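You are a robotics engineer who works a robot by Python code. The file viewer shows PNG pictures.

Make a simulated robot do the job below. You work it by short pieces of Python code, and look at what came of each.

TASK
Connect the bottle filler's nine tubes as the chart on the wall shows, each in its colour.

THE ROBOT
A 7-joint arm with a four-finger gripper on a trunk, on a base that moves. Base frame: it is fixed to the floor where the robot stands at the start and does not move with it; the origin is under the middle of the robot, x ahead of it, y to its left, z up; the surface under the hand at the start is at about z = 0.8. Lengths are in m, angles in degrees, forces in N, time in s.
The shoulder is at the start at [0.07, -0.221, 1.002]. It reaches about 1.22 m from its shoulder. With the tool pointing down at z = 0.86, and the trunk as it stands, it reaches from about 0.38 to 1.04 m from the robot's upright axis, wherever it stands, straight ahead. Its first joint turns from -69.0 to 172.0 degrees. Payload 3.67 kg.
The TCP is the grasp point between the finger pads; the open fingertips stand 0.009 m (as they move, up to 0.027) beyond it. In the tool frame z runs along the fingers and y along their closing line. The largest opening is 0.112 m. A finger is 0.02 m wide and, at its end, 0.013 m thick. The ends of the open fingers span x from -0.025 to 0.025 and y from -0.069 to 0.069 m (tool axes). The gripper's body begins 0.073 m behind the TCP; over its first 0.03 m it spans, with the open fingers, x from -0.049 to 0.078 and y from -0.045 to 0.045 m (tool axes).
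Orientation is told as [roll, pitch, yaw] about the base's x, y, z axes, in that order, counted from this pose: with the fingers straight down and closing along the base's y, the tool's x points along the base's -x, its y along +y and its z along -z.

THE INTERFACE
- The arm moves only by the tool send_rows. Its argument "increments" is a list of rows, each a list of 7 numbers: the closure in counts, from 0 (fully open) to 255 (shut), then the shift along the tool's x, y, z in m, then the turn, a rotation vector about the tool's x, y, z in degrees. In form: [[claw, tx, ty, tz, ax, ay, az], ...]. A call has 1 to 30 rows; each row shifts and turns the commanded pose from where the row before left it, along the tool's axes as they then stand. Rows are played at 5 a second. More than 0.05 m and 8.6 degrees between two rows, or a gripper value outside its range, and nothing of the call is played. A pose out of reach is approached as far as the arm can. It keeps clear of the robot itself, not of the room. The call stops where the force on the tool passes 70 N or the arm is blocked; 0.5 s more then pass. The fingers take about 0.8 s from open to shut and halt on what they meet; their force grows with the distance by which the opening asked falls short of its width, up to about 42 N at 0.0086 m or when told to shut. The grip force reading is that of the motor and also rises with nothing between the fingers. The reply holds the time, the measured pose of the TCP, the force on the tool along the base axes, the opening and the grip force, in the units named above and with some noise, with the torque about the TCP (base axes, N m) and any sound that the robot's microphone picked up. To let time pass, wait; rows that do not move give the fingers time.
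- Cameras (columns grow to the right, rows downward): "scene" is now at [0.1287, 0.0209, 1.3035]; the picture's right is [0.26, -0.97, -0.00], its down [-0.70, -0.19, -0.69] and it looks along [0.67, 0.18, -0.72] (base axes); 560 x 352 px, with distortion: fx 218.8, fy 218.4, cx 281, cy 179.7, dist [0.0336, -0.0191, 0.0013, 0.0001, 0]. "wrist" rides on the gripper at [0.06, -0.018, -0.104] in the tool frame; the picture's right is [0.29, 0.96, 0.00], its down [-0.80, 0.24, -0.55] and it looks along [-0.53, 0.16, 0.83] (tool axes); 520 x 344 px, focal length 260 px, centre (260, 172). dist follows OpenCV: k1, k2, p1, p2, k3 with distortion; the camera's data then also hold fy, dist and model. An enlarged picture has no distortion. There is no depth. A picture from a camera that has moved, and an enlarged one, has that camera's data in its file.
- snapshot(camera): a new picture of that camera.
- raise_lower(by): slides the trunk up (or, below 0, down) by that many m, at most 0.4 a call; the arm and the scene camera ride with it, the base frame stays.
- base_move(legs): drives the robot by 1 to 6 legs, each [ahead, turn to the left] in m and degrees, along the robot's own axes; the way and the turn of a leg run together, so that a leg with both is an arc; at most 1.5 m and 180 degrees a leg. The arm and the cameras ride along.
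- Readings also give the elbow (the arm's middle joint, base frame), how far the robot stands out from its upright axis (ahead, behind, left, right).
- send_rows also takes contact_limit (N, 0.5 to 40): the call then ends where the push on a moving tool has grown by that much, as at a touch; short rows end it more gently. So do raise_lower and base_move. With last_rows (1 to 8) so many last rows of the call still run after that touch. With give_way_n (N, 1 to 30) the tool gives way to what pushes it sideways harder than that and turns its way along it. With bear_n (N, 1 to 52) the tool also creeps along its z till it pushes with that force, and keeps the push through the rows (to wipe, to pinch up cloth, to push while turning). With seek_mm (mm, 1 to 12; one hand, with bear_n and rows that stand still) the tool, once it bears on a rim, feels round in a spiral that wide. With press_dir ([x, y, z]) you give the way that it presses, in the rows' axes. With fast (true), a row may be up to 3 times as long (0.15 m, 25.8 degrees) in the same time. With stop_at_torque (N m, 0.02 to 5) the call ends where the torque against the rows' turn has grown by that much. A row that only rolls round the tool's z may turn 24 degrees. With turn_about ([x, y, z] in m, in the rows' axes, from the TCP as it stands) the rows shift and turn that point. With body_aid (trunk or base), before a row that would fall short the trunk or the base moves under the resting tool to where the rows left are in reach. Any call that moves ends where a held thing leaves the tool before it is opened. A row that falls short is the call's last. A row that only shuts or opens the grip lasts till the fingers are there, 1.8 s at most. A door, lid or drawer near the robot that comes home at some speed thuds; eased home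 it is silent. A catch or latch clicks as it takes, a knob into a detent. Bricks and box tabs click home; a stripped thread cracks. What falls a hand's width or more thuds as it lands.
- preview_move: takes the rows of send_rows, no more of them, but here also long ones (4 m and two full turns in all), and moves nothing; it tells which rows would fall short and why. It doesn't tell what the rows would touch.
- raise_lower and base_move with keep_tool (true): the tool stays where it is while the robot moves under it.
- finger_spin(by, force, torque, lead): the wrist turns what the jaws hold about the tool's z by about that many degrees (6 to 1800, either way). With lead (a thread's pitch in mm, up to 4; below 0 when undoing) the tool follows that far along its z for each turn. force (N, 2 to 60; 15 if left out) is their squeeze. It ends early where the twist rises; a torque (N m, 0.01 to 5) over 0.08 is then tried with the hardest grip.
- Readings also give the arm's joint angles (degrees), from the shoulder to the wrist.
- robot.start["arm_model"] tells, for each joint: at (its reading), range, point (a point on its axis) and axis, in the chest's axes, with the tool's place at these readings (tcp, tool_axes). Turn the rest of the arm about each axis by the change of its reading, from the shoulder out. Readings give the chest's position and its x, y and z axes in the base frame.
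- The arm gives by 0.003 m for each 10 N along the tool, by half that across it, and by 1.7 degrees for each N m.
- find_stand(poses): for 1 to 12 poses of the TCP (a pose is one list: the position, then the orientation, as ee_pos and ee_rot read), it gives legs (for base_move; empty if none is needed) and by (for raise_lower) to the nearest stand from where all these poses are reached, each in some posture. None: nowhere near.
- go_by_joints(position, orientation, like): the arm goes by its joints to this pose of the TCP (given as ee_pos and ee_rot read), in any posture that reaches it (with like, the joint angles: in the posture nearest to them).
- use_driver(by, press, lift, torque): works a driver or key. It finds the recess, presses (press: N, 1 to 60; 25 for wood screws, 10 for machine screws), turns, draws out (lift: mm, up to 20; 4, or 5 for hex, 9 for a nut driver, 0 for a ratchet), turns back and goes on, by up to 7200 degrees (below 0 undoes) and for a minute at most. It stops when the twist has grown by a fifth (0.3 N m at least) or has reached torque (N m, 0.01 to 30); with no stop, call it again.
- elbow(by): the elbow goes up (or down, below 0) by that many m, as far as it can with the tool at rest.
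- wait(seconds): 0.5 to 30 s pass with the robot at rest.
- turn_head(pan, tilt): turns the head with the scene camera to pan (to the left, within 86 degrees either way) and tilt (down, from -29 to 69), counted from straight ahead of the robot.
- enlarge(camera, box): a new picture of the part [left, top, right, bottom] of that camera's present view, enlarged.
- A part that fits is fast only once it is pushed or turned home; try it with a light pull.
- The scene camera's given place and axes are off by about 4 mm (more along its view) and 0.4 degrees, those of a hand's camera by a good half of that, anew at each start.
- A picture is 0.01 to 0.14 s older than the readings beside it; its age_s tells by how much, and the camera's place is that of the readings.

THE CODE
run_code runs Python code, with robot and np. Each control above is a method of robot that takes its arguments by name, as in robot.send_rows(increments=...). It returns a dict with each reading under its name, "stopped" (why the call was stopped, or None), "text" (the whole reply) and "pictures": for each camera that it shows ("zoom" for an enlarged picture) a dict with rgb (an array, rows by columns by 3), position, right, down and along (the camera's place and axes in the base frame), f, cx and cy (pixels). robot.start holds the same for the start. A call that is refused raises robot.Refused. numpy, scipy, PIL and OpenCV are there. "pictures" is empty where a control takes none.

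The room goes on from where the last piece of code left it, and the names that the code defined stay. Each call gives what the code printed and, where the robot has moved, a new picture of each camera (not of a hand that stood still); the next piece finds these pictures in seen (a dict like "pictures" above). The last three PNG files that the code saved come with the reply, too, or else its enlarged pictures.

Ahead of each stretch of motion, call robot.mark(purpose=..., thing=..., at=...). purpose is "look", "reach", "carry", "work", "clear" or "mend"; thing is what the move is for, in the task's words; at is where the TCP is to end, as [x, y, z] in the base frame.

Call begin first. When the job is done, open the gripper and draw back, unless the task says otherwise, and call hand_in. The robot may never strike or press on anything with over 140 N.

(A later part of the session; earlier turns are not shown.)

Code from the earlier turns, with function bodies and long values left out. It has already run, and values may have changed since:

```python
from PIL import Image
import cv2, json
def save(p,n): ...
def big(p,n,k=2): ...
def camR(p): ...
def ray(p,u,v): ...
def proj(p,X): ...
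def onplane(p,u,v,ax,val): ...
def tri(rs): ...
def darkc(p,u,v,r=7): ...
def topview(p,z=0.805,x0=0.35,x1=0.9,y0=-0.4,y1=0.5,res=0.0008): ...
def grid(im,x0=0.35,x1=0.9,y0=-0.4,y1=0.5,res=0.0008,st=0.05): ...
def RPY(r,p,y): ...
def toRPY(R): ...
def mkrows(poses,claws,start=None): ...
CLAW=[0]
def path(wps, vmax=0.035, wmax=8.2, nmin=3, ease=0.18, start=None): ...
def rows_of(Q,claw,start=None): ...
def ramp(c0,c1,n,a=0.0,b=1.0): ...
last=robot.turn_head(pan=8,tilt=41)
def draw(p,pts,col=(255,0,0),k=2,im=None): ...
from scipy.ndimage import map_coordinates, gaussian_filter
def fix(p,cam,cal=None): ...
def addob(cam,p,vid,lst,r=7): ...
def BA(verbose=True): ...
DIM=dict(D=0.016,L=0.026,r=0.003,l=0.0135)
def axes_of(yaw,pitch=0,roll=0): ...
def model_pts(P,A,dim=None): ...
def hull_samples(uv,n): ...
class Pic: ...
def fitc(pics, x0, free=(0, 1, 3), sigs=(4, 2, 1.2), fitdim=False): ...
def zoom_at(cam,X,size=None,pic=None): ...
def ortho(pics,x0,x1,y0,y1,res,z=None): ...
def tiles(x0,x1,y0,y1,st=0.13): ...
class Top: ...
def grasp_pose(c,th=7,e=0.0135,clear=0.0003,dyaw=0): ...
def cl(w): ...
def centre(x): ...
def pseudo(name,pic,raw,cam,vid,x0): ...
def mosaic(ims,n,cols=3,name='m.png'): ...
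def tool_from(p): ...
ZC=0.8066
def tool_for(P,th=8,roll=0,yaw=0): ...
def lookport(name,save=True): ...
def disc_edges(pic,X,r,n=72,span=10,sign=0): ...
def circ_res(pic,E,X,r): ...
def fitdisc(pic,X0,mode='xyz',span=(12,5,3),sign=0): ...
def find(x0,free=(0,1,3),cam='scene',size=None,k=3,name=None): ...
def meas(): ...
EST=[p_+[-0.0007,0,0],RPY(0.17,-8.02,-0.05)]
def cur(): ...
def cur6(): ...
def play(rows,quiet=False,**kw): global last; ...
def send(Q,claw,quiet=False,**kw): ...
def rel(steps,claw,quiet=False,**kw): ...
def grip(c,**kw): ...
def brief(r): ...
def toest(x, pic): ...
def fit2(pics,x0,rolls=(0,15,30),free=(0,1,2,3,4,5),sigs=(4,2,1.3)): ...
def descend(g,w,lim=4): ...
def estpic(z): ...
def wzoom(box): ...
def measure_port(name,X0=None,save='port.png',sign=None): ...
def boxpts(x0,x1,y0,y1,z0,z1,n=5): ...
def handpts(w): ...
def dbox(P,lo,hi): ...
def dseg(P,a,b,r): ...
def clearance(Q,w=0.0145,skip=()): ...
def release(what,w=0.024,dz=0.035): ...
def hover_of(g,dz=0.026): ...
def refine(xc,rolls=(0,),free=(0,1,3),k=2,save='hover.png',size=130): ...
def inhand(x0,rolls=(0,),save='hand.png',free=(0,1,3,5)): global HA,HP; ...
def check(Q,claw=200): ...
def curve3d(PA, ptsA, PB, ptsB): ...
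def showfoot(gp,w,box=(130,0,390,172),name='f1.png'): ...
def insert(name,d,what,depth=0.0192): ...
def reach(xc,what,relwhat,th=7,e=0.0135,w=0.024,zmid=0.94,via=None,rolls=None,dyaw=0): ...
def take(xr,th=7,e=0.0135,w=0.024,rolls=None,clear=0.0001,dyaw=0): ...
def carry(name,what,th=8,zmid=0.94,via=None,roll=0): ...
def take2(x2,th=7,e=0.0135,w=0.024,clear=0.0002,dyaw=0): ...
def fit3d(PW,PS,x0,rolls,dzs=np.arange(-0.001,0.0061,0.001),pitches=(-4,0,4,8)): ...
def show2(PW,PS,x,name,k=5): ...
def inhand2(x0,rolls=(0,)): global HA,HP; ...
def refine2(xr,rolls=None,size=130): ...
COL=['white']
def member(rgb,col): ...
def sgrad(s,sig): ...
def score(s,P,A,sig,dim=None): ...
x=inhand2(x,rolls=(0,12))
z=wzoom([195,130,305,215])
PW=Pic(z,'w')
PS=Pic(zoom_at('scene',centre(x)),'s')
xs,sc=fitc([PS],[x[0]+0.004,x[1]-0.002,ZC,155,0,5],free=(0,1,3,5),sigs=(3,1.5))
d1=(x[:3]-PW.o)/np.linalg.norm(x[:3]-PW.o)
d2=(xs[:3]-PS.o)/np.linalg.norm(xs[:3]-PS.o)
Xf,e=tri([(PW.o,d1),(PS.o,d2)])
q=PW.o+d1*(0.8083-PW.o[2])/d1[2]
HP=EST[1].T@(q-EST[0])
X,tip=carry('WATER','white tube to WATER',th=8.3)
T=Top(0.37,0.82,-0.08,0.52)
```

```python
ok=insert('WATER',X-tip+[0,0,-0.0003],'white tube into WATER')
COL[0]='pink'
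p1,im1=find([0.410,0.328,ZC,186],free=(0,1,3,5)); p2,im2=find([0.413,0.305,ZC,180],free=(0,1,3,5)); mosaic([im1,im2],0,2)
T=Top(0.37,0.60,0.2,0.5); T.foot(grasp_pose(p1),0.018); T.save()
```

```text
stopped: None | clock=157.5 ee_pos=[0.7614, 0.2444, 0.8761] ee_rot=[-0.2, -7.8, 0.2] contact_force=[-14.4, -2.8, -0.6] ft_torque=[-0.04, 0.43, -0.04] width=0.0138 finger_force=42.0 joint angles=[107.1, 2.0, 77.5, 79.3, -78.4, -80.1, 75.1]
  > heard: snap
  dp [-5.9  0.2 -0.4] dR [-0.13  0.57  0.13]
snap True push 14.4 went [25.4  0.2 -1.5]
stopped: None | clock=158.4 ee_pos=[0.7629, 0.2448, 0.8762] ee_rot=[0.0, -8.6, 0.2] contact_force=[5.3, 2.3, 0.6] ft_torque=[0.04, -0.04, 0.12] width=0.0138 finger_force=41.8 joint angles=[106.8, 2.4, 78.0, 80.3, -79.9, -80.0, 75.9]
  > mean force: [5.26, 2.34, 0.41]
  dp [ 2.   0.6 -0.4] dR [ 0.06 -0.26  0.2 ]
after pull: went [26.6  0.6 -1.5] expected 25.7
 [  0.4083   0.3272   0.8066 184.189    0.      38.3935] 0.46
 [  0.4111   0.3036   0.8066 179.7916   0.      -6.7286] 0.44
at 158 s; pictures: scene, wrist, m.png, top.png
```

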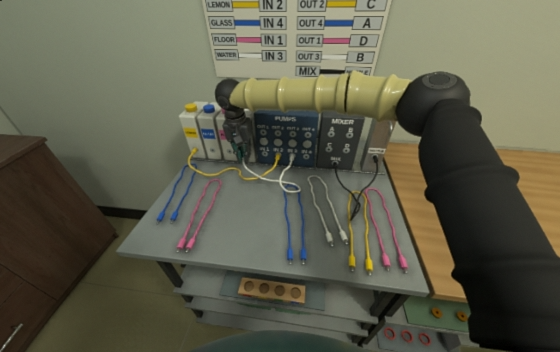

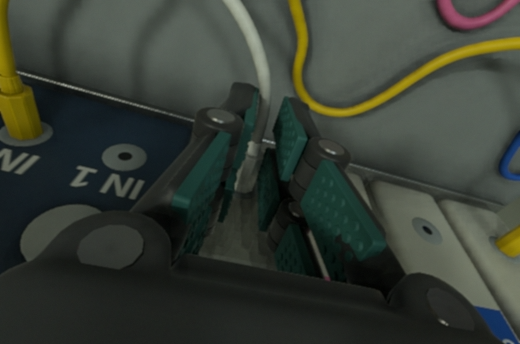

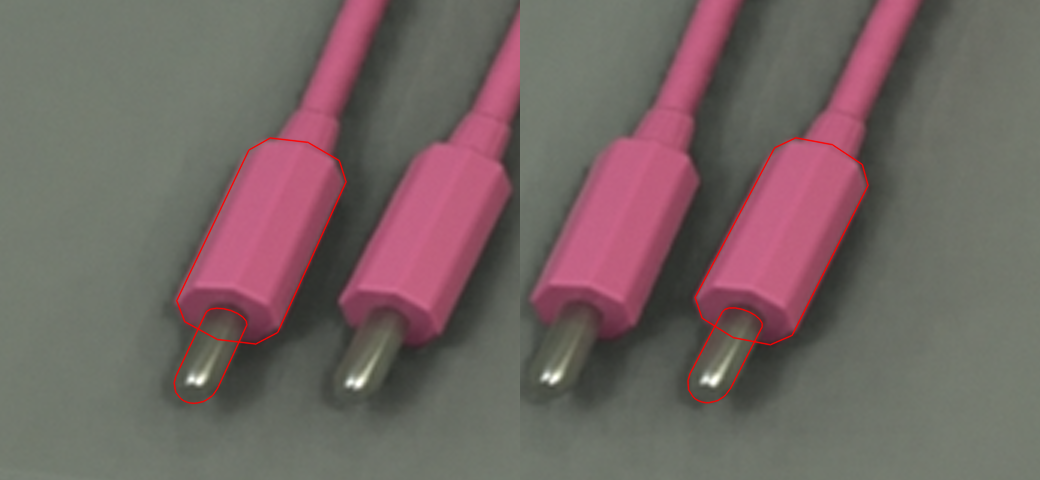

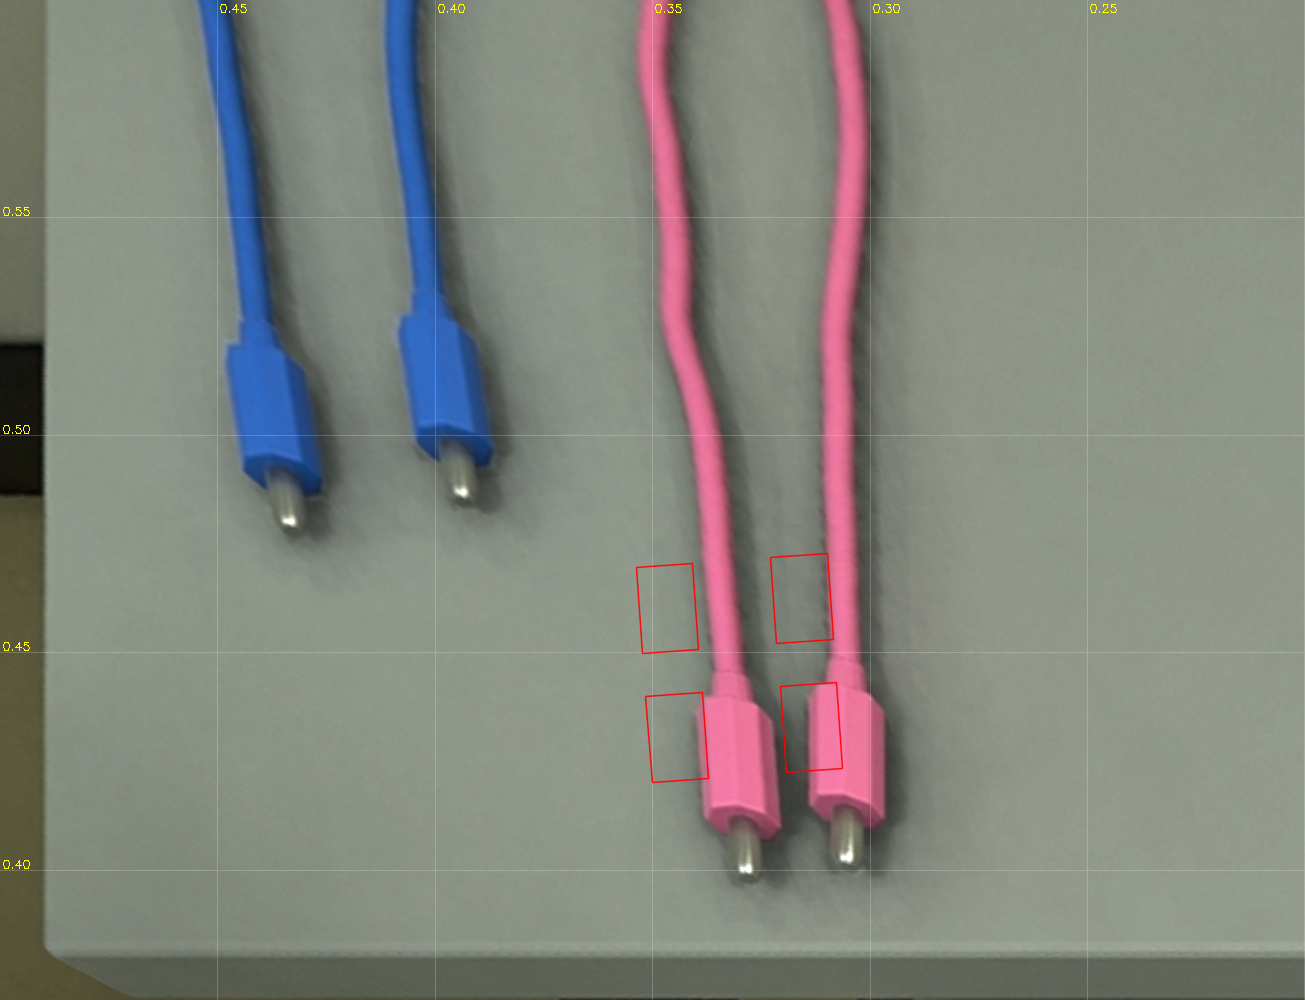

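```python
p1[5]=-6
xr=reach(p1,'pink tube, first coupler','white tube at WATER',e=0.036,w=0.016)
gp=grasp_pose(np.r_[xr[:4],0,0],e=0.036,clear=0.0006); PW=showfoot(gp,0.016,box=(150,40,370,186))
```

```text
24 rows: every row is in reach
clear mm {}
stopped: None | clock=164.6 ee_pos=[0.4714, 0.332, 0.8562] ee_rot=[0.0, -7.2, -175.9] contact_force=[-0.8, -0.2, 0.6] ft_torque=[-0.02, 0.03, 0.03] width=0.0166 finger_force=0.0 joint angles=[95.4, -5.0, 93.2, 99.1, -77.2, -90.6, -79.6]
  dp [-0.9  0.3  0.2] dR [-0.02  0.23 -0.04]
wrist fit [  0.4069   0.3271   0.8066 185.6547   0.      -0.0152] 0.33 d mm [-1.4 -0.2  0. ] dyaw 1.5
at 165 s; pictures: scene, wrist, hover.png, f1.png
```

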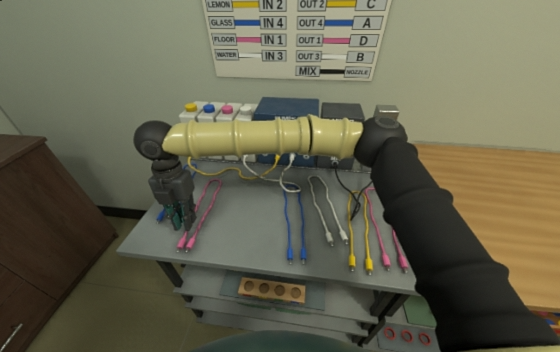

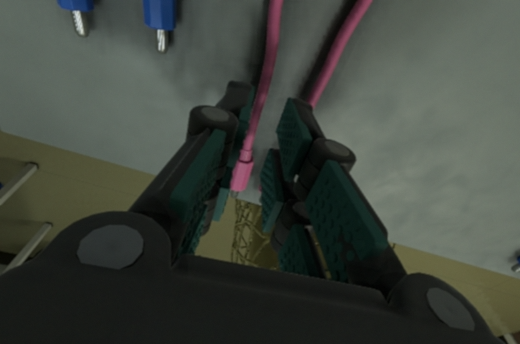

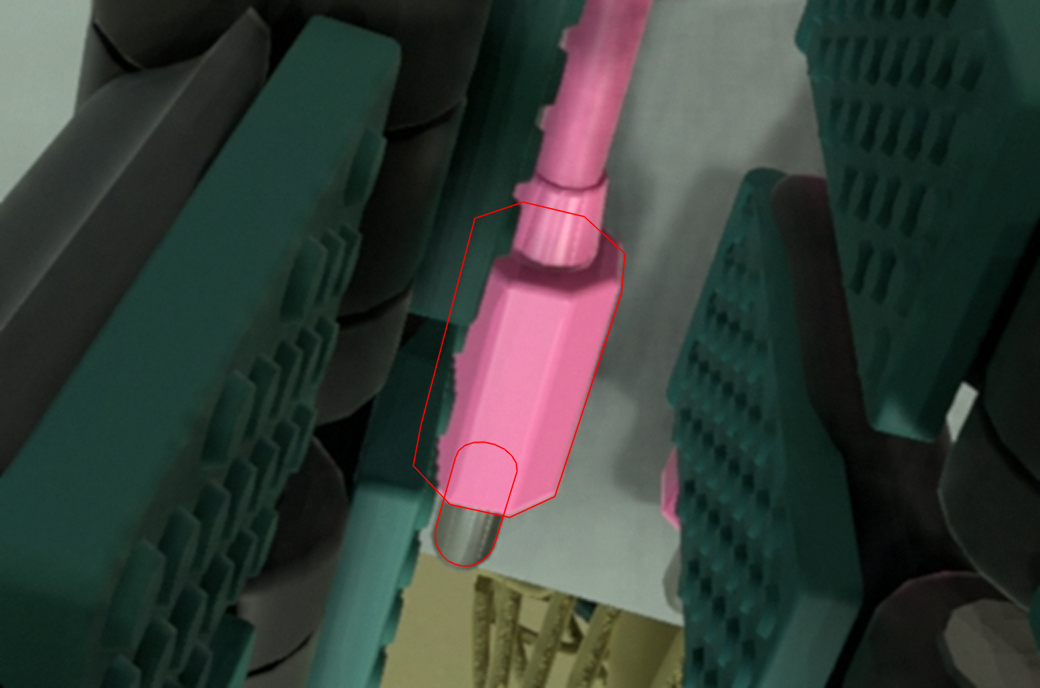

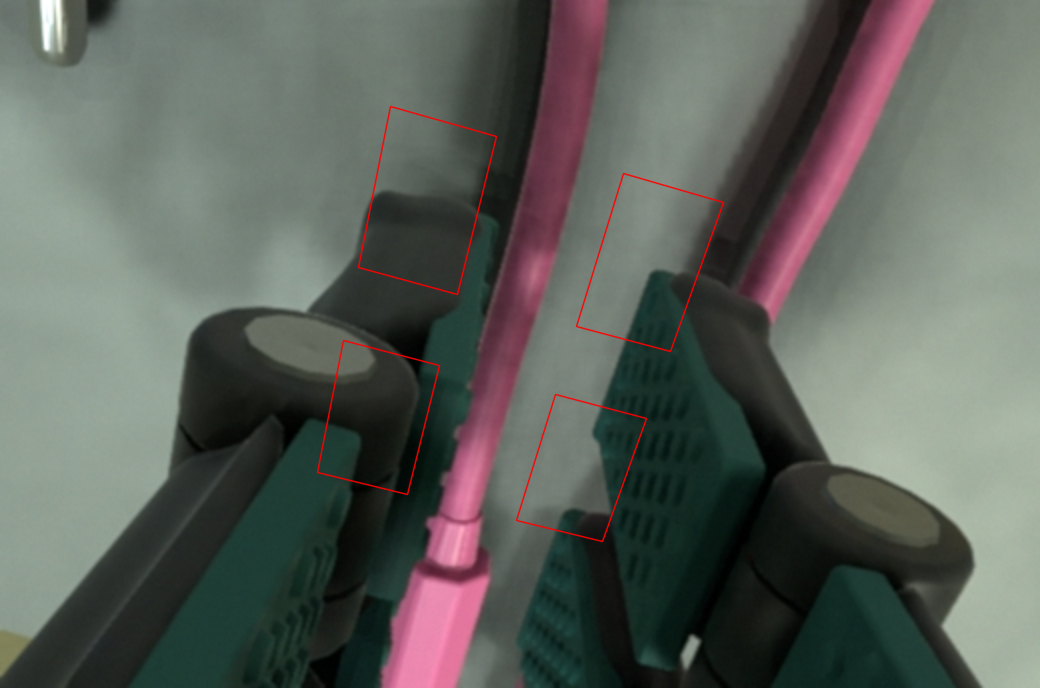

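```python
descend(gp,0.016)
robot.mark(purpose='work',thing='pink couplers, parted for the fingers',at=list(map(float,gp[:3])))
rel([[0,0,0]]*4,[cl(0.03),cl(0.043),cl(0.052),cl(0.052)],quiet=True)
grip(cl(0.022))
p2n,im2=find(p2+[0,-0.012,0,0,0,0],free=(0,1,3,5)); 
z=zoom_at('scene',centre(p1)); big(z,'f1.png',2)
xr2=refine(xr,rolls=(0,),free=(0,1,3,5))
```

```text
stopped: None | clock=166.3 ee_pos=[0.4708, 0.3325, 0.8298] ee_rot=[0.0, -6.7, -174.4] contact_force=[0.7, -0.4, 0.3] ft_torque=[-0.03, 0.0, 0.0] width=0.0166 finger_force=0.1 joint angles=[93.6, -5.2, 91.3, 99.6, -79.7, -89.4, -80.8]
  dp [-0.2 -1.  -0.5] dR [-0.01 -0.28 -0.06]
stopped: None | clock=168.7 ee_pos=[0.47, 0.3317, 0.8307] ee_rot=[-0.1, -6.7, -174.5] contact_force=[0.3, -0.4, 0.6] ft_torque=[0.01, -0.02, 0.0] width=0.0219 finger_force=0.0 joint angles=[93.6, -5.2, 91.3, 99.7, -79.7, -89.3, -80.7]
  > mean force: [0.22, -0.18, 0.37]
  dp [ 0.2 -0.3  0.4] dR [ 0.07 -0.17 -0.08]
 [  0.4122   0.286    0.8066 184.2508   0.      -3.5513] 0.44
wrist fit [  0.4053   0.3265   0.8066 186.0284   0.      -7.6652] 0.44 d mm [-1.6 -0.6  0. ] dyaw 0.4
at 169 s; pictures: scene, wrist, f1.png, hover.png
```

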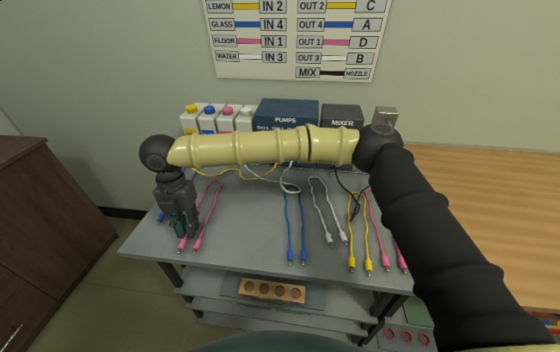

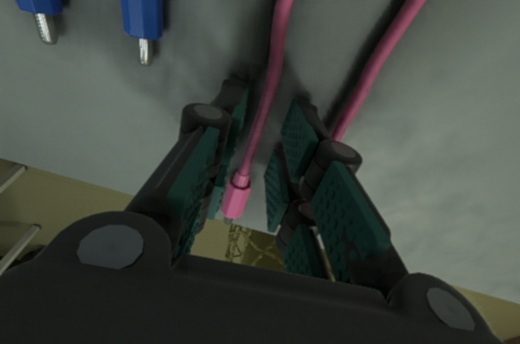

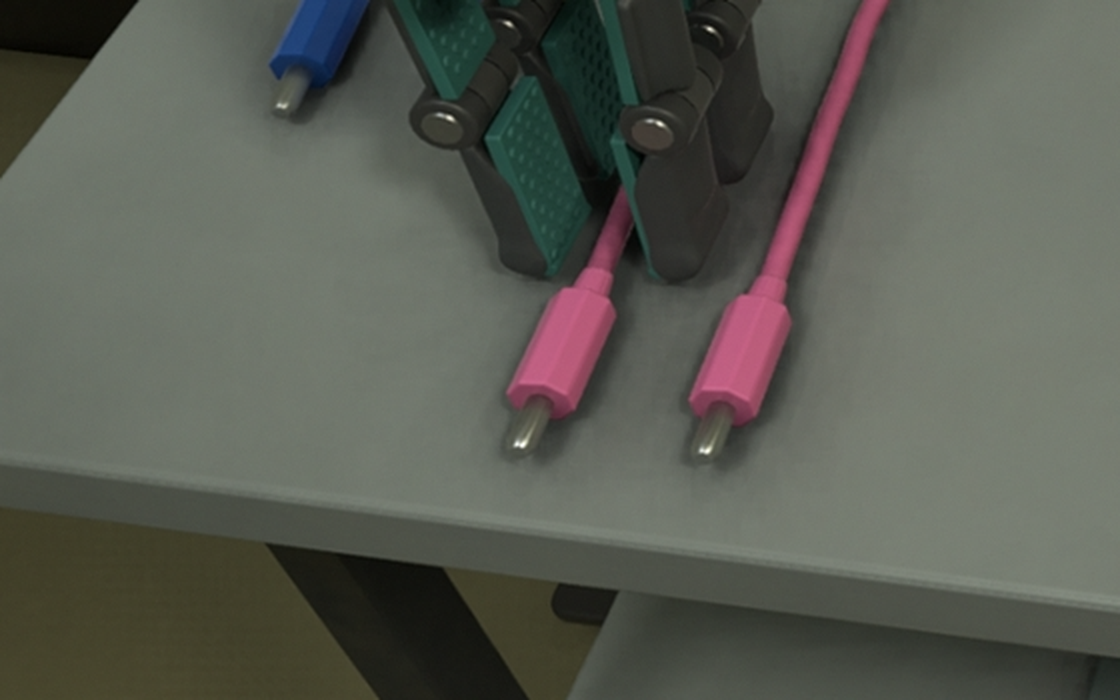

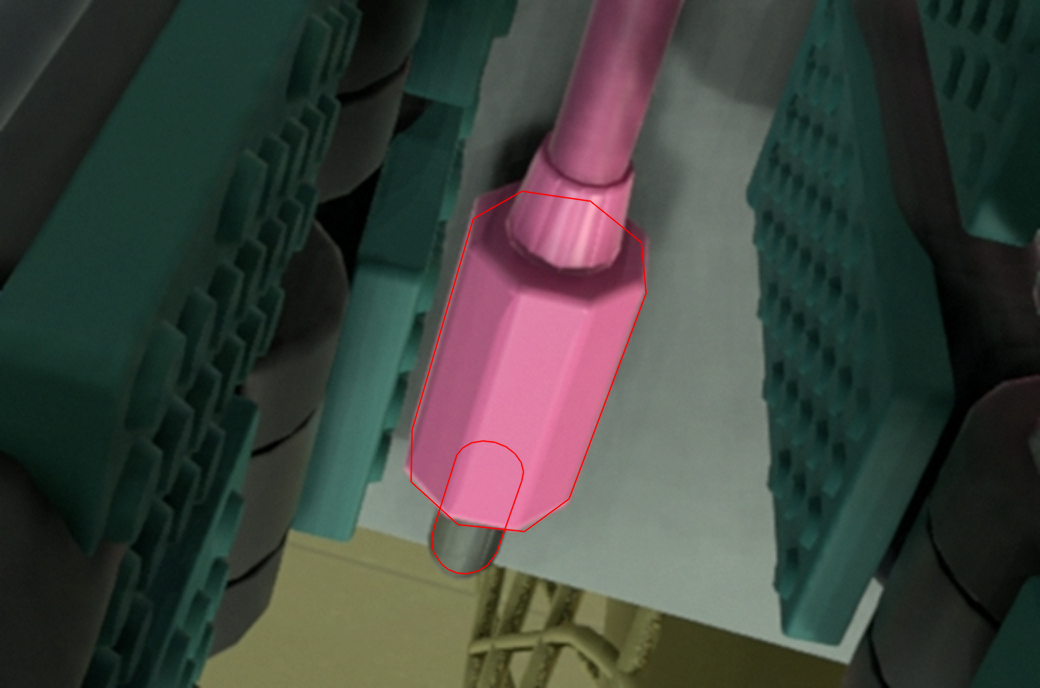

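```python
ZW=0.8078
xq=refine(np.r_[xr2[0]+0.0015,xr2[1],ZW,xr2[3],0,0],free=(0,1,2,3,5),save='hover.png')
xr2=refine(np.r_[xr2[0]+0.0015,xr2[1],ZW,xr2[3],0,0],free=(0,1,3,5))
g=grasp_pose(np.r_[xr2[:4],0,0],clear=0.0006); c=cur6(); g[2]=min(g[2],c[2])
robot.mark(purpose='reach',thing='pink tube, first coupler',at=list(map(float,g[:3])))
send(path([g],vmax=0.01),cl(0.022))
grip(255); x=inhand(xr2)
if 0.0125<last['width']<0.0162:
    X,tip=carry('IN1','pink tube to IN 1')
    T=Top(0.37,0.82,-0.08,0.52); T.save()
```

```text
wrist fit [  0.4108   0.3277   0.8111 186.3385   0.      -0.0211] 0.52 d mm [3.9 1.2 3.3] dyaw 0.3
wrist fit [  0.4069   0.3268   0.8078 186.1339   0.      -5.384 ] 0.46 d mm [0.  0.3 0. ] dyaw 0.1
stopped: None | clock=169.9 ee_pos=[0.4477, 0.3336, 0.831] ee_rot=[0.1, -7.1, -174.1] contact_force=[0.1, -0.6, 0.2] ft_torque=[0.01, 0.02, -0.01] width=0.0219 finger_force=0.1 joint angles=[94.0, -5.7, 91.5, 101.4, -78.9, -89.0, -78.9]
  dp [-0.   2.3  0.4] dR [-0.09  0.12 -0.17]
stopped: None | clock=170.4 ee_pos=[0.4478, 0.3335, 0.8308] ee_rot=[0.0, -7.1, -174.1] contact_force=[0.4, 0.4, -0.1] ft_torque=[0.02, 0.02, 0.02] width=0.014 finger_force=41.3 joint angles=[94.0, -5.7, 91.5, 101.4, -78.9, -89.0, -78.9]
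  > mean force: [0.23, 0.17, 0.33]
  dp [ 0.1  0.8 -0.1] dR [-0.02  0.11 -0.14]
in hand [-38.8  -0.   27.6] axis [-0.992  0.011  0.123] roll -0.1 score 0.33
seated: clear mm {'bottles': 14, 'pump/mixer': 3, 'knobs': 8}
24 rows: every row is in reach
clear mm {}
stopped: None | clock=175.7 ee_pos=[0.7345, 0.1747, 0.8765] ee_rot=[-0.3, -8.0, 0.1] contact_force=[0.5, -0.2, -0.4] ft_torque=[-0.02, -0.02, -0.02] width=0.014 finger_force=41.8 joint angles=[107.3, 10.6, 78.3, 91.0, -81.0, -80.2, 78.5]
  dp [-0.9  0.8 -0.3] dR [-0.26 -0.09  0.12]
elbow [0.5662, -0.2824, 1.1554]
IN1 port [0.8027 0.1751 0.8542] d [ 0.   0.5 -0.9] radii [11.49  3.94] n 51 | port-tip mm [12.5 -0.1 -1. ] axis [1.    0.012 0.017]
at 176 s; pictures: scene, wrist, hand.png, port.png, top.png
```

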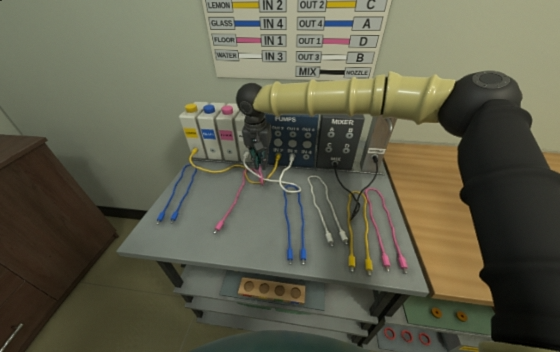

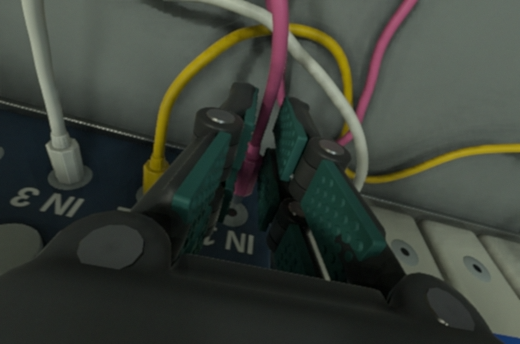

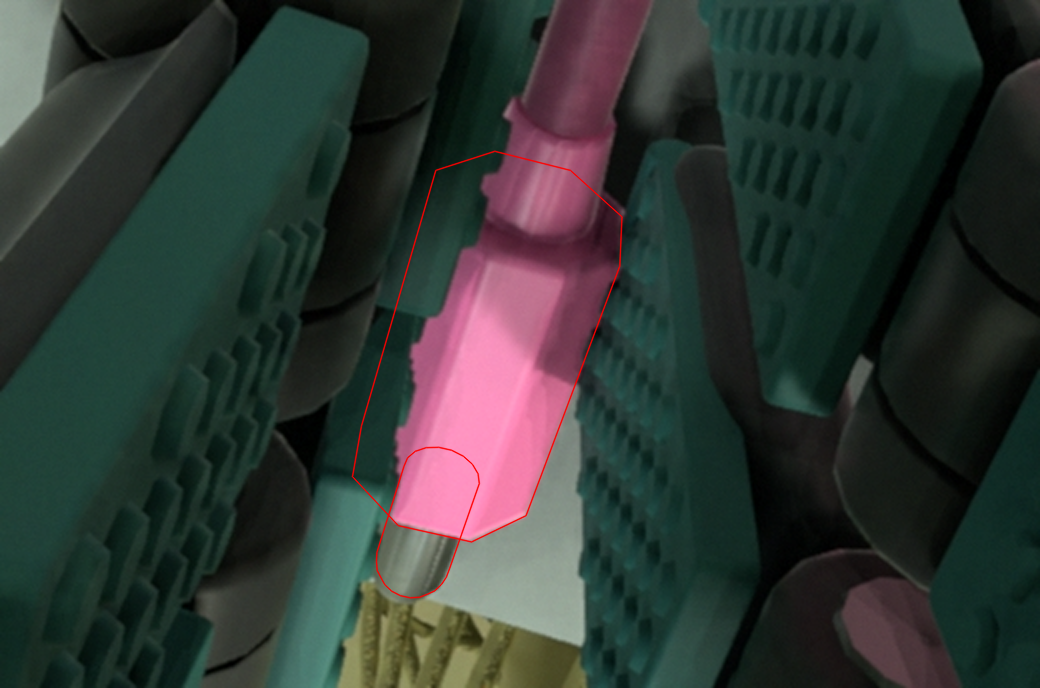

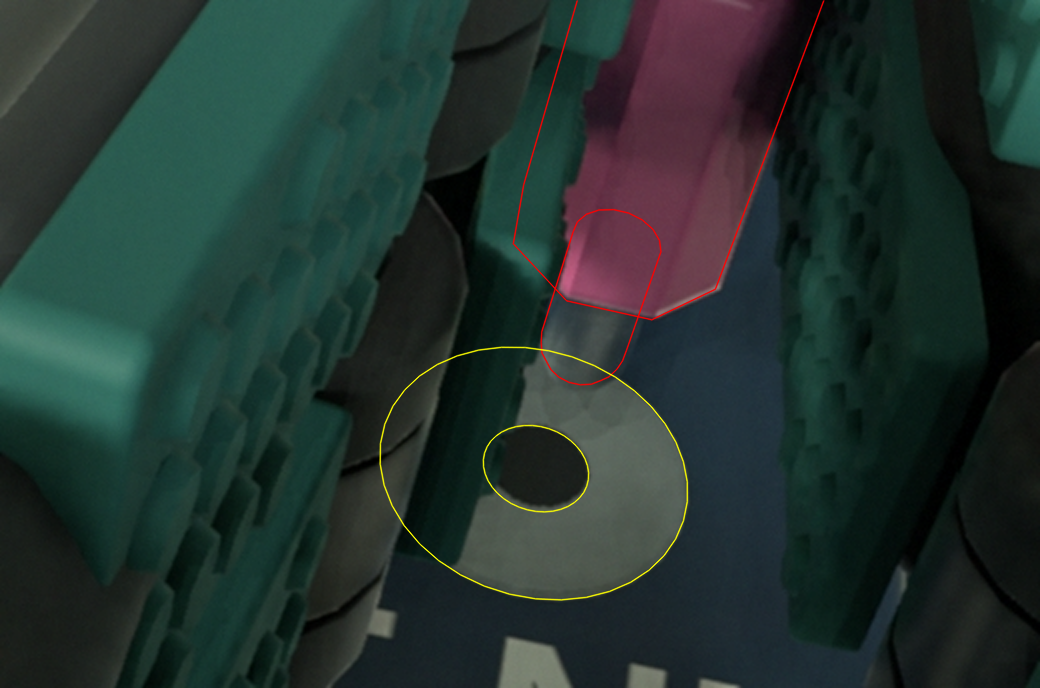

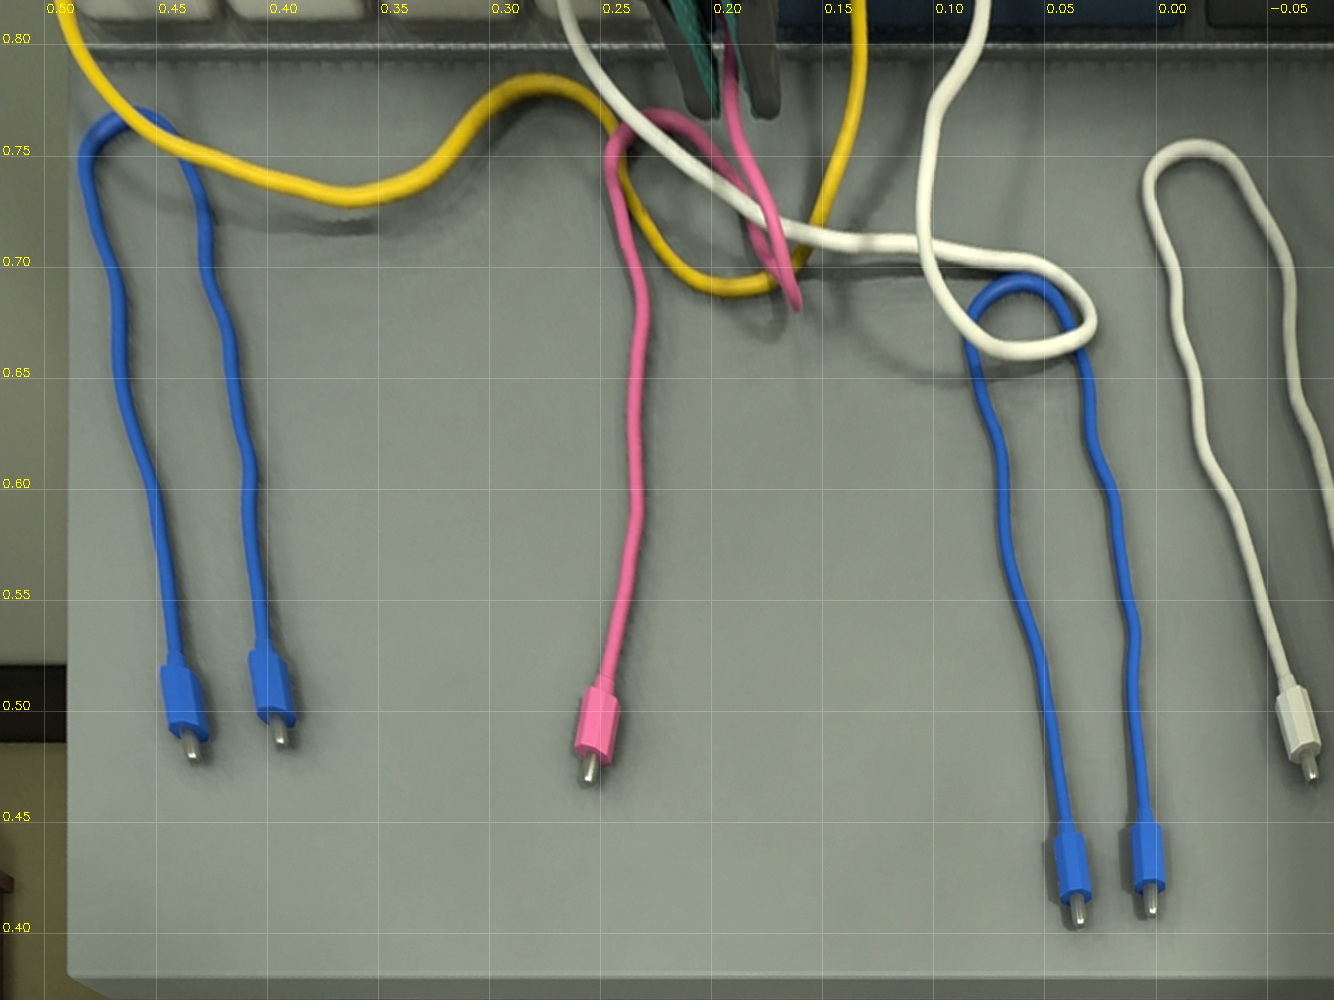

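```python
DIM.update(D=0.0139,L=0.0269,l=0.0131,r=0.0031); ZC=0.8068
def towrist(xc):
    x=np.array(xc,float).copy(); x[2]=ZW; return x
def reach(xc,what,relwhat,th=7,e=0.0135,w=0.024,zmid=0.94,via=None,rolls=None,dyaw=0,free=(0,1,3,5)):
    g=grasp_pose(np.r_[xc[:4],0,0],th=th,e=e,dyaw=dyaw); h=hover_of(g)
    p,R=cur(); c=cur6(); up=c.copy(); up[:3]=p-R[:,2]*0.035+[-0.004,0,0]; up[5]+=3
    if via is None:
        m1=c+(h-c)*0.3; m1[2]=max(zmid,c[2]+0.045); m1[5]=c[5]+(h[5]-c[5])*0.27
        m2=c+(h-c)*0.88; m2[2]=0.90; m2[5]=c[5]+(h[5]-c[5])*0.8
        via=[m1,m2]
    Q=path([up,*via,h],vmax=0.04,wmax=8.5)
    if not check(Q): return None
    if relwhat: release(relwhat)
    robot.mark(purpose='reach',thing=what,at=list(map(float,g[:3])))
    send(Q,ramp(CLAW[0],cl(w),len(Q),0.3,0.6)); print('elbow',last['elbow'])
    return refine(towrist(xc),rolls=rolls or (xc[5],),free=free)
ok=insert('IN1',X-tip,'pink tube into IN 1')
T=Top(0.37,0.82,0.0,0.45); T.save()
```

```text
stopped: None | clock=178.1 ee_pos=[0.7622, 0.1738, 0.8771] ee_rot=[-0.4, -7.2, 0.1] contact_force=[-17.2, -2.5, 0.7] ft_torque=[-0.06, 0.44, -0.12] width=0.014 finger_force=41.5 joint angles=[106.5, 9.5, 78.1, 86.3, -80.1, -80.8, 74.8]
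  > heard: snap
  dp [-4.4 -0.8  0.8] dR [-0.36  0.83  0.07]
snap True push 17.2 went [27.3 -0.9 -0.2]
stopped: None | clock=179.0 ee_pos=[0.7624, 0.1744, 0.8755] ee_rot=[-0.2, -8.1, 0.4] contact_force=[3.0, 0.8, 0.4] ft_torque=[0.02, 0.04, 0.05] width=0.014 finger_force=42.0 joint angles=[106.9, 9.8, 77.9, 87.2, -80.8, -80.1, 75.4]
  > mean force: [1.78, 0.99, 2.04]
  dp [ 3.1 -0.6 -0.1] dR [-0.15 -0.05  0.28]
after pull: went [27.2 -0.7 -1.1] expected 26.0
at 179 s; pictures: scene, wrist, top.png
```

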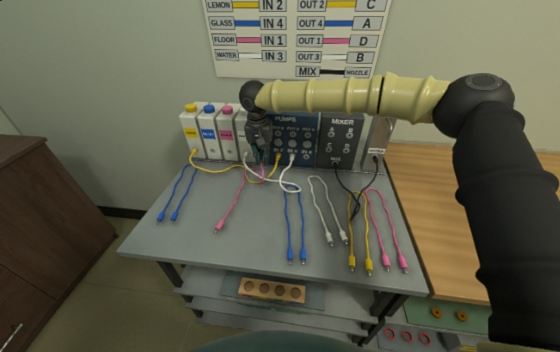

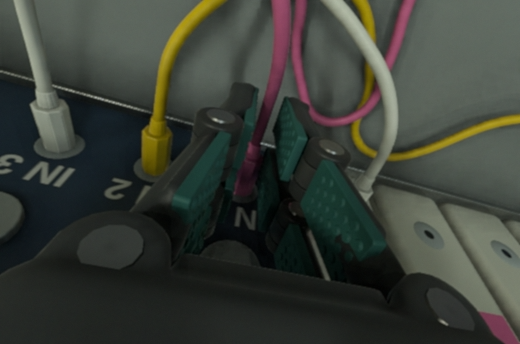

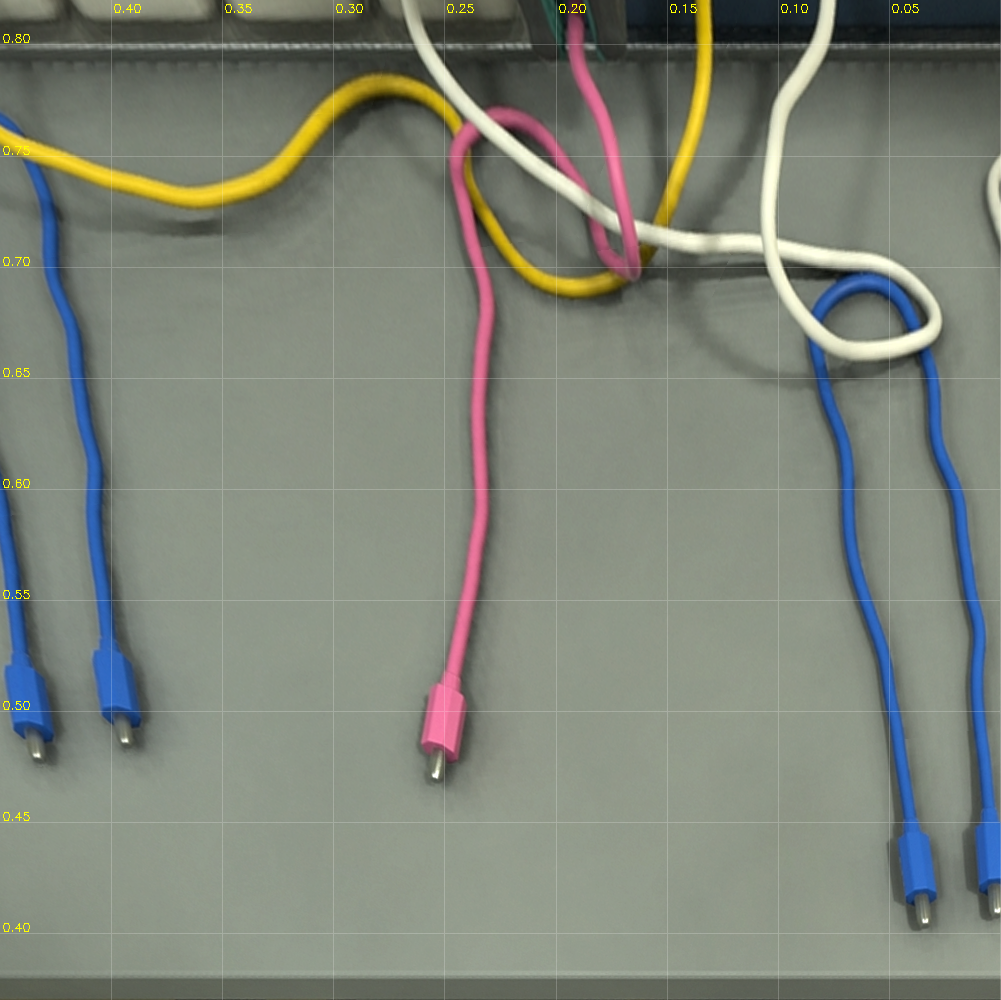

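```python
xc,im=find([0.479,0.251,ZC,172],free=(0,1,3,5)); Image.fromarray(im).save('f1.png')
xr=reach(xc,'pink tube, second coupler','pink tube at IN 1')
xq=refine(xr,rolls=(xr[5],),free=(0,1,3,4,5),save='f2.png')
```

```text
[  0.4794   0.251    0.8068 170.1939   0.      38.0433] 0.47
22 rows: every row is in reach
clear mm {}
stopped: None | clock=184.4 ee_pos=[0.5205, 0.2437, 0.8559] ee_rot=[-0.2, -6.9, 170.1] contact_force=[0.0, 0.4, 0.5] ft_torque=[0.01, -0.01, 0.0] width=0.0235 finger_force=0.0 joint angles=[95.3, 6.1, 93.1, 105.2, -77.3, -89.6, -70.7]
  dp [ 0.1 -0.2  0.1] dR [ 0.16 -0.06 -0.1 ]
elbow [0.5907, -0.2405, 1.0558]
wrist fit [  0.4812   0.2511   0.8078 171.4805   0.      35.8396] 0.52 d mm [1.8 0.  0. ] dyaw 1.3
wrist fit [  0.4813   0.251    0.8078 171.5945  -1.2469  35.9085] 0.52 d mm [ 0.1 -0.   0. ] dyaw 0.1
at 184 s; pictures: scene, wrist, f1.png, hover.png, f2.png
```

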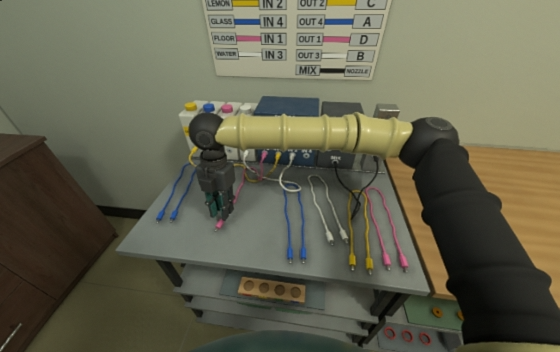

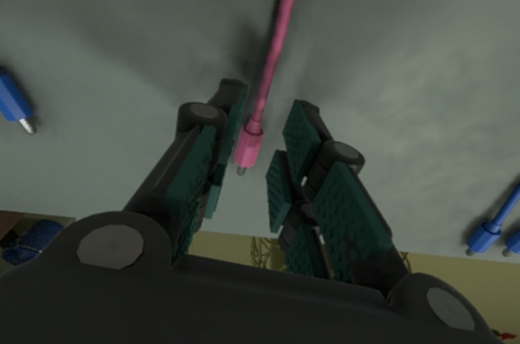

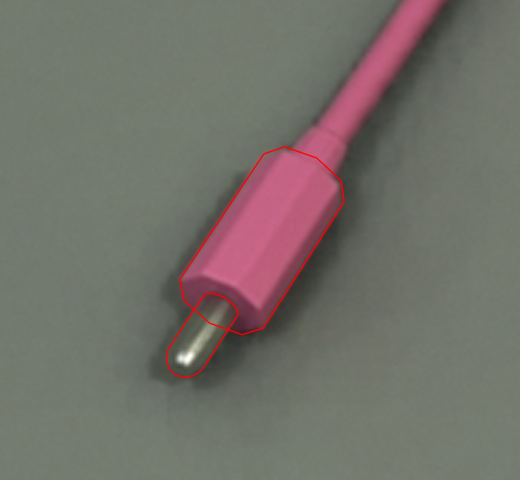

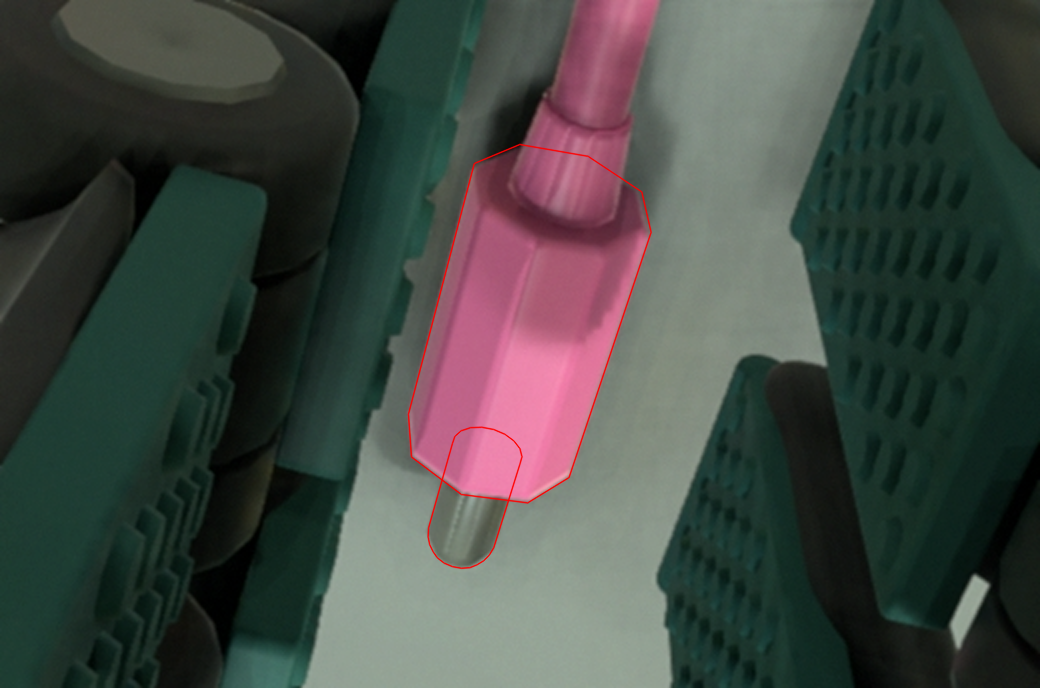

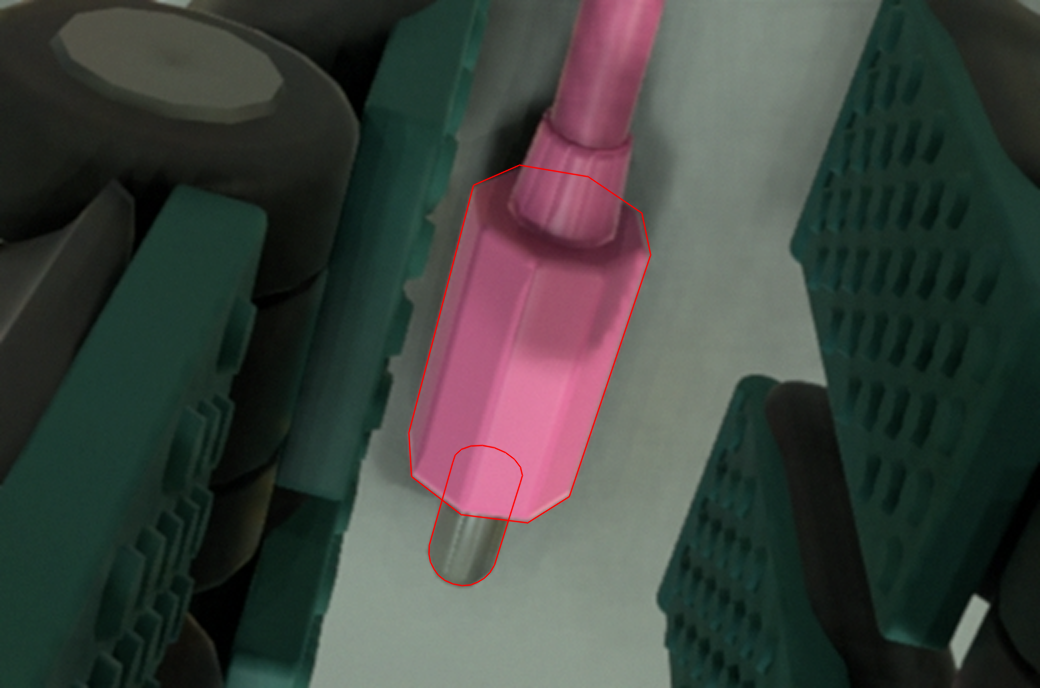

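```python
xr[2]=0.8073; xr[0]-=0.0005
x=take(xr,rolls=(-8,0))
if x is not None:
    X,tip=carry('FLOOR','pink tube to FLOOR',via=[[0.57,0.31,0.965,0,-7.5,85]])
    T=Top(0.37,0.82,-0.08,0.52); T.save()
```

```text
stopped: stopped in row 5: the force on the tool changed by as much as was asked; the commanded pose now lies on the row's line, as far along as the tool got | clock=186.6 ee_pos=[0.5208, 0.2446, 0.8297] ee_rot=[-0.1, -6.9, 171.4] contact_force=[0.1, 0.9, 1.0] ft_torque=[0.0, -0.03, 0.03] width=0.0235 finger_force=0.1 joint angles=[94.7, 6.0, 91.5, 105.1, -78.2, -88.6, -72.4]
  dp [-0.7 -0.4 -0.2] dR [ 0.01 -0.04 -0.03]
height over aim mm -0.2
stopped: None | clock=187.2 ee_pos=[0.521, 0.2445, 0.8295] ee_rot=[0.0, -6.9, 171.4] contact_force=[-1.2, -0.1, -0.3] ft_torque=[0.0, 0.01, 0.02] width=0.0144 finger_force=42.1 joint angles=[94.7, 6.0, 91.5, 105.1, -78.2, -88.5, -72.4]
  > mean force: [0.1, 0.16, 0.87]
  dp [ 0.2 -0.1 -0.2] dR [-0.04 -0.03 -0.02]
in hand [-37.4  -0.5  26.9] axis [-0.992  0.016  0.122] roll -5.6 score 0.31
seated: clear mm {'bottles': 1}
22 rows: every row is in reach
clear mm {}
stopped: None | clock=192.1 ee_pos=[0.7372, 0.3108, 0.8754] ee_rot=[-0.1, -7.9, 0.1] contact_force=[1.1, 0.7, -0.5] ft_torque=[-0.02, 0.0, 0.0] width=0.0144 finger_force=41.9 joint angles=[110.3, -5.1, 75.1, 75.2, -73.7, -78.3, 76.9]
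  dp [-0.2 -2.1  0.4] dR [-0.1   0.11  0.07]
elbow [0.5533, -0.1407, 1.1626]
FLOOR port [0.8028 0.313  0.8544] d [ 0.   0.5 -0.7] radii [11.43  3.84] n 58 | port-tip mm [12.1  1.5 -1.1] axis [1.    0.016 0.017]
at 192 s; pictures: scene, wrist, hand.png, port.png, top.png
```

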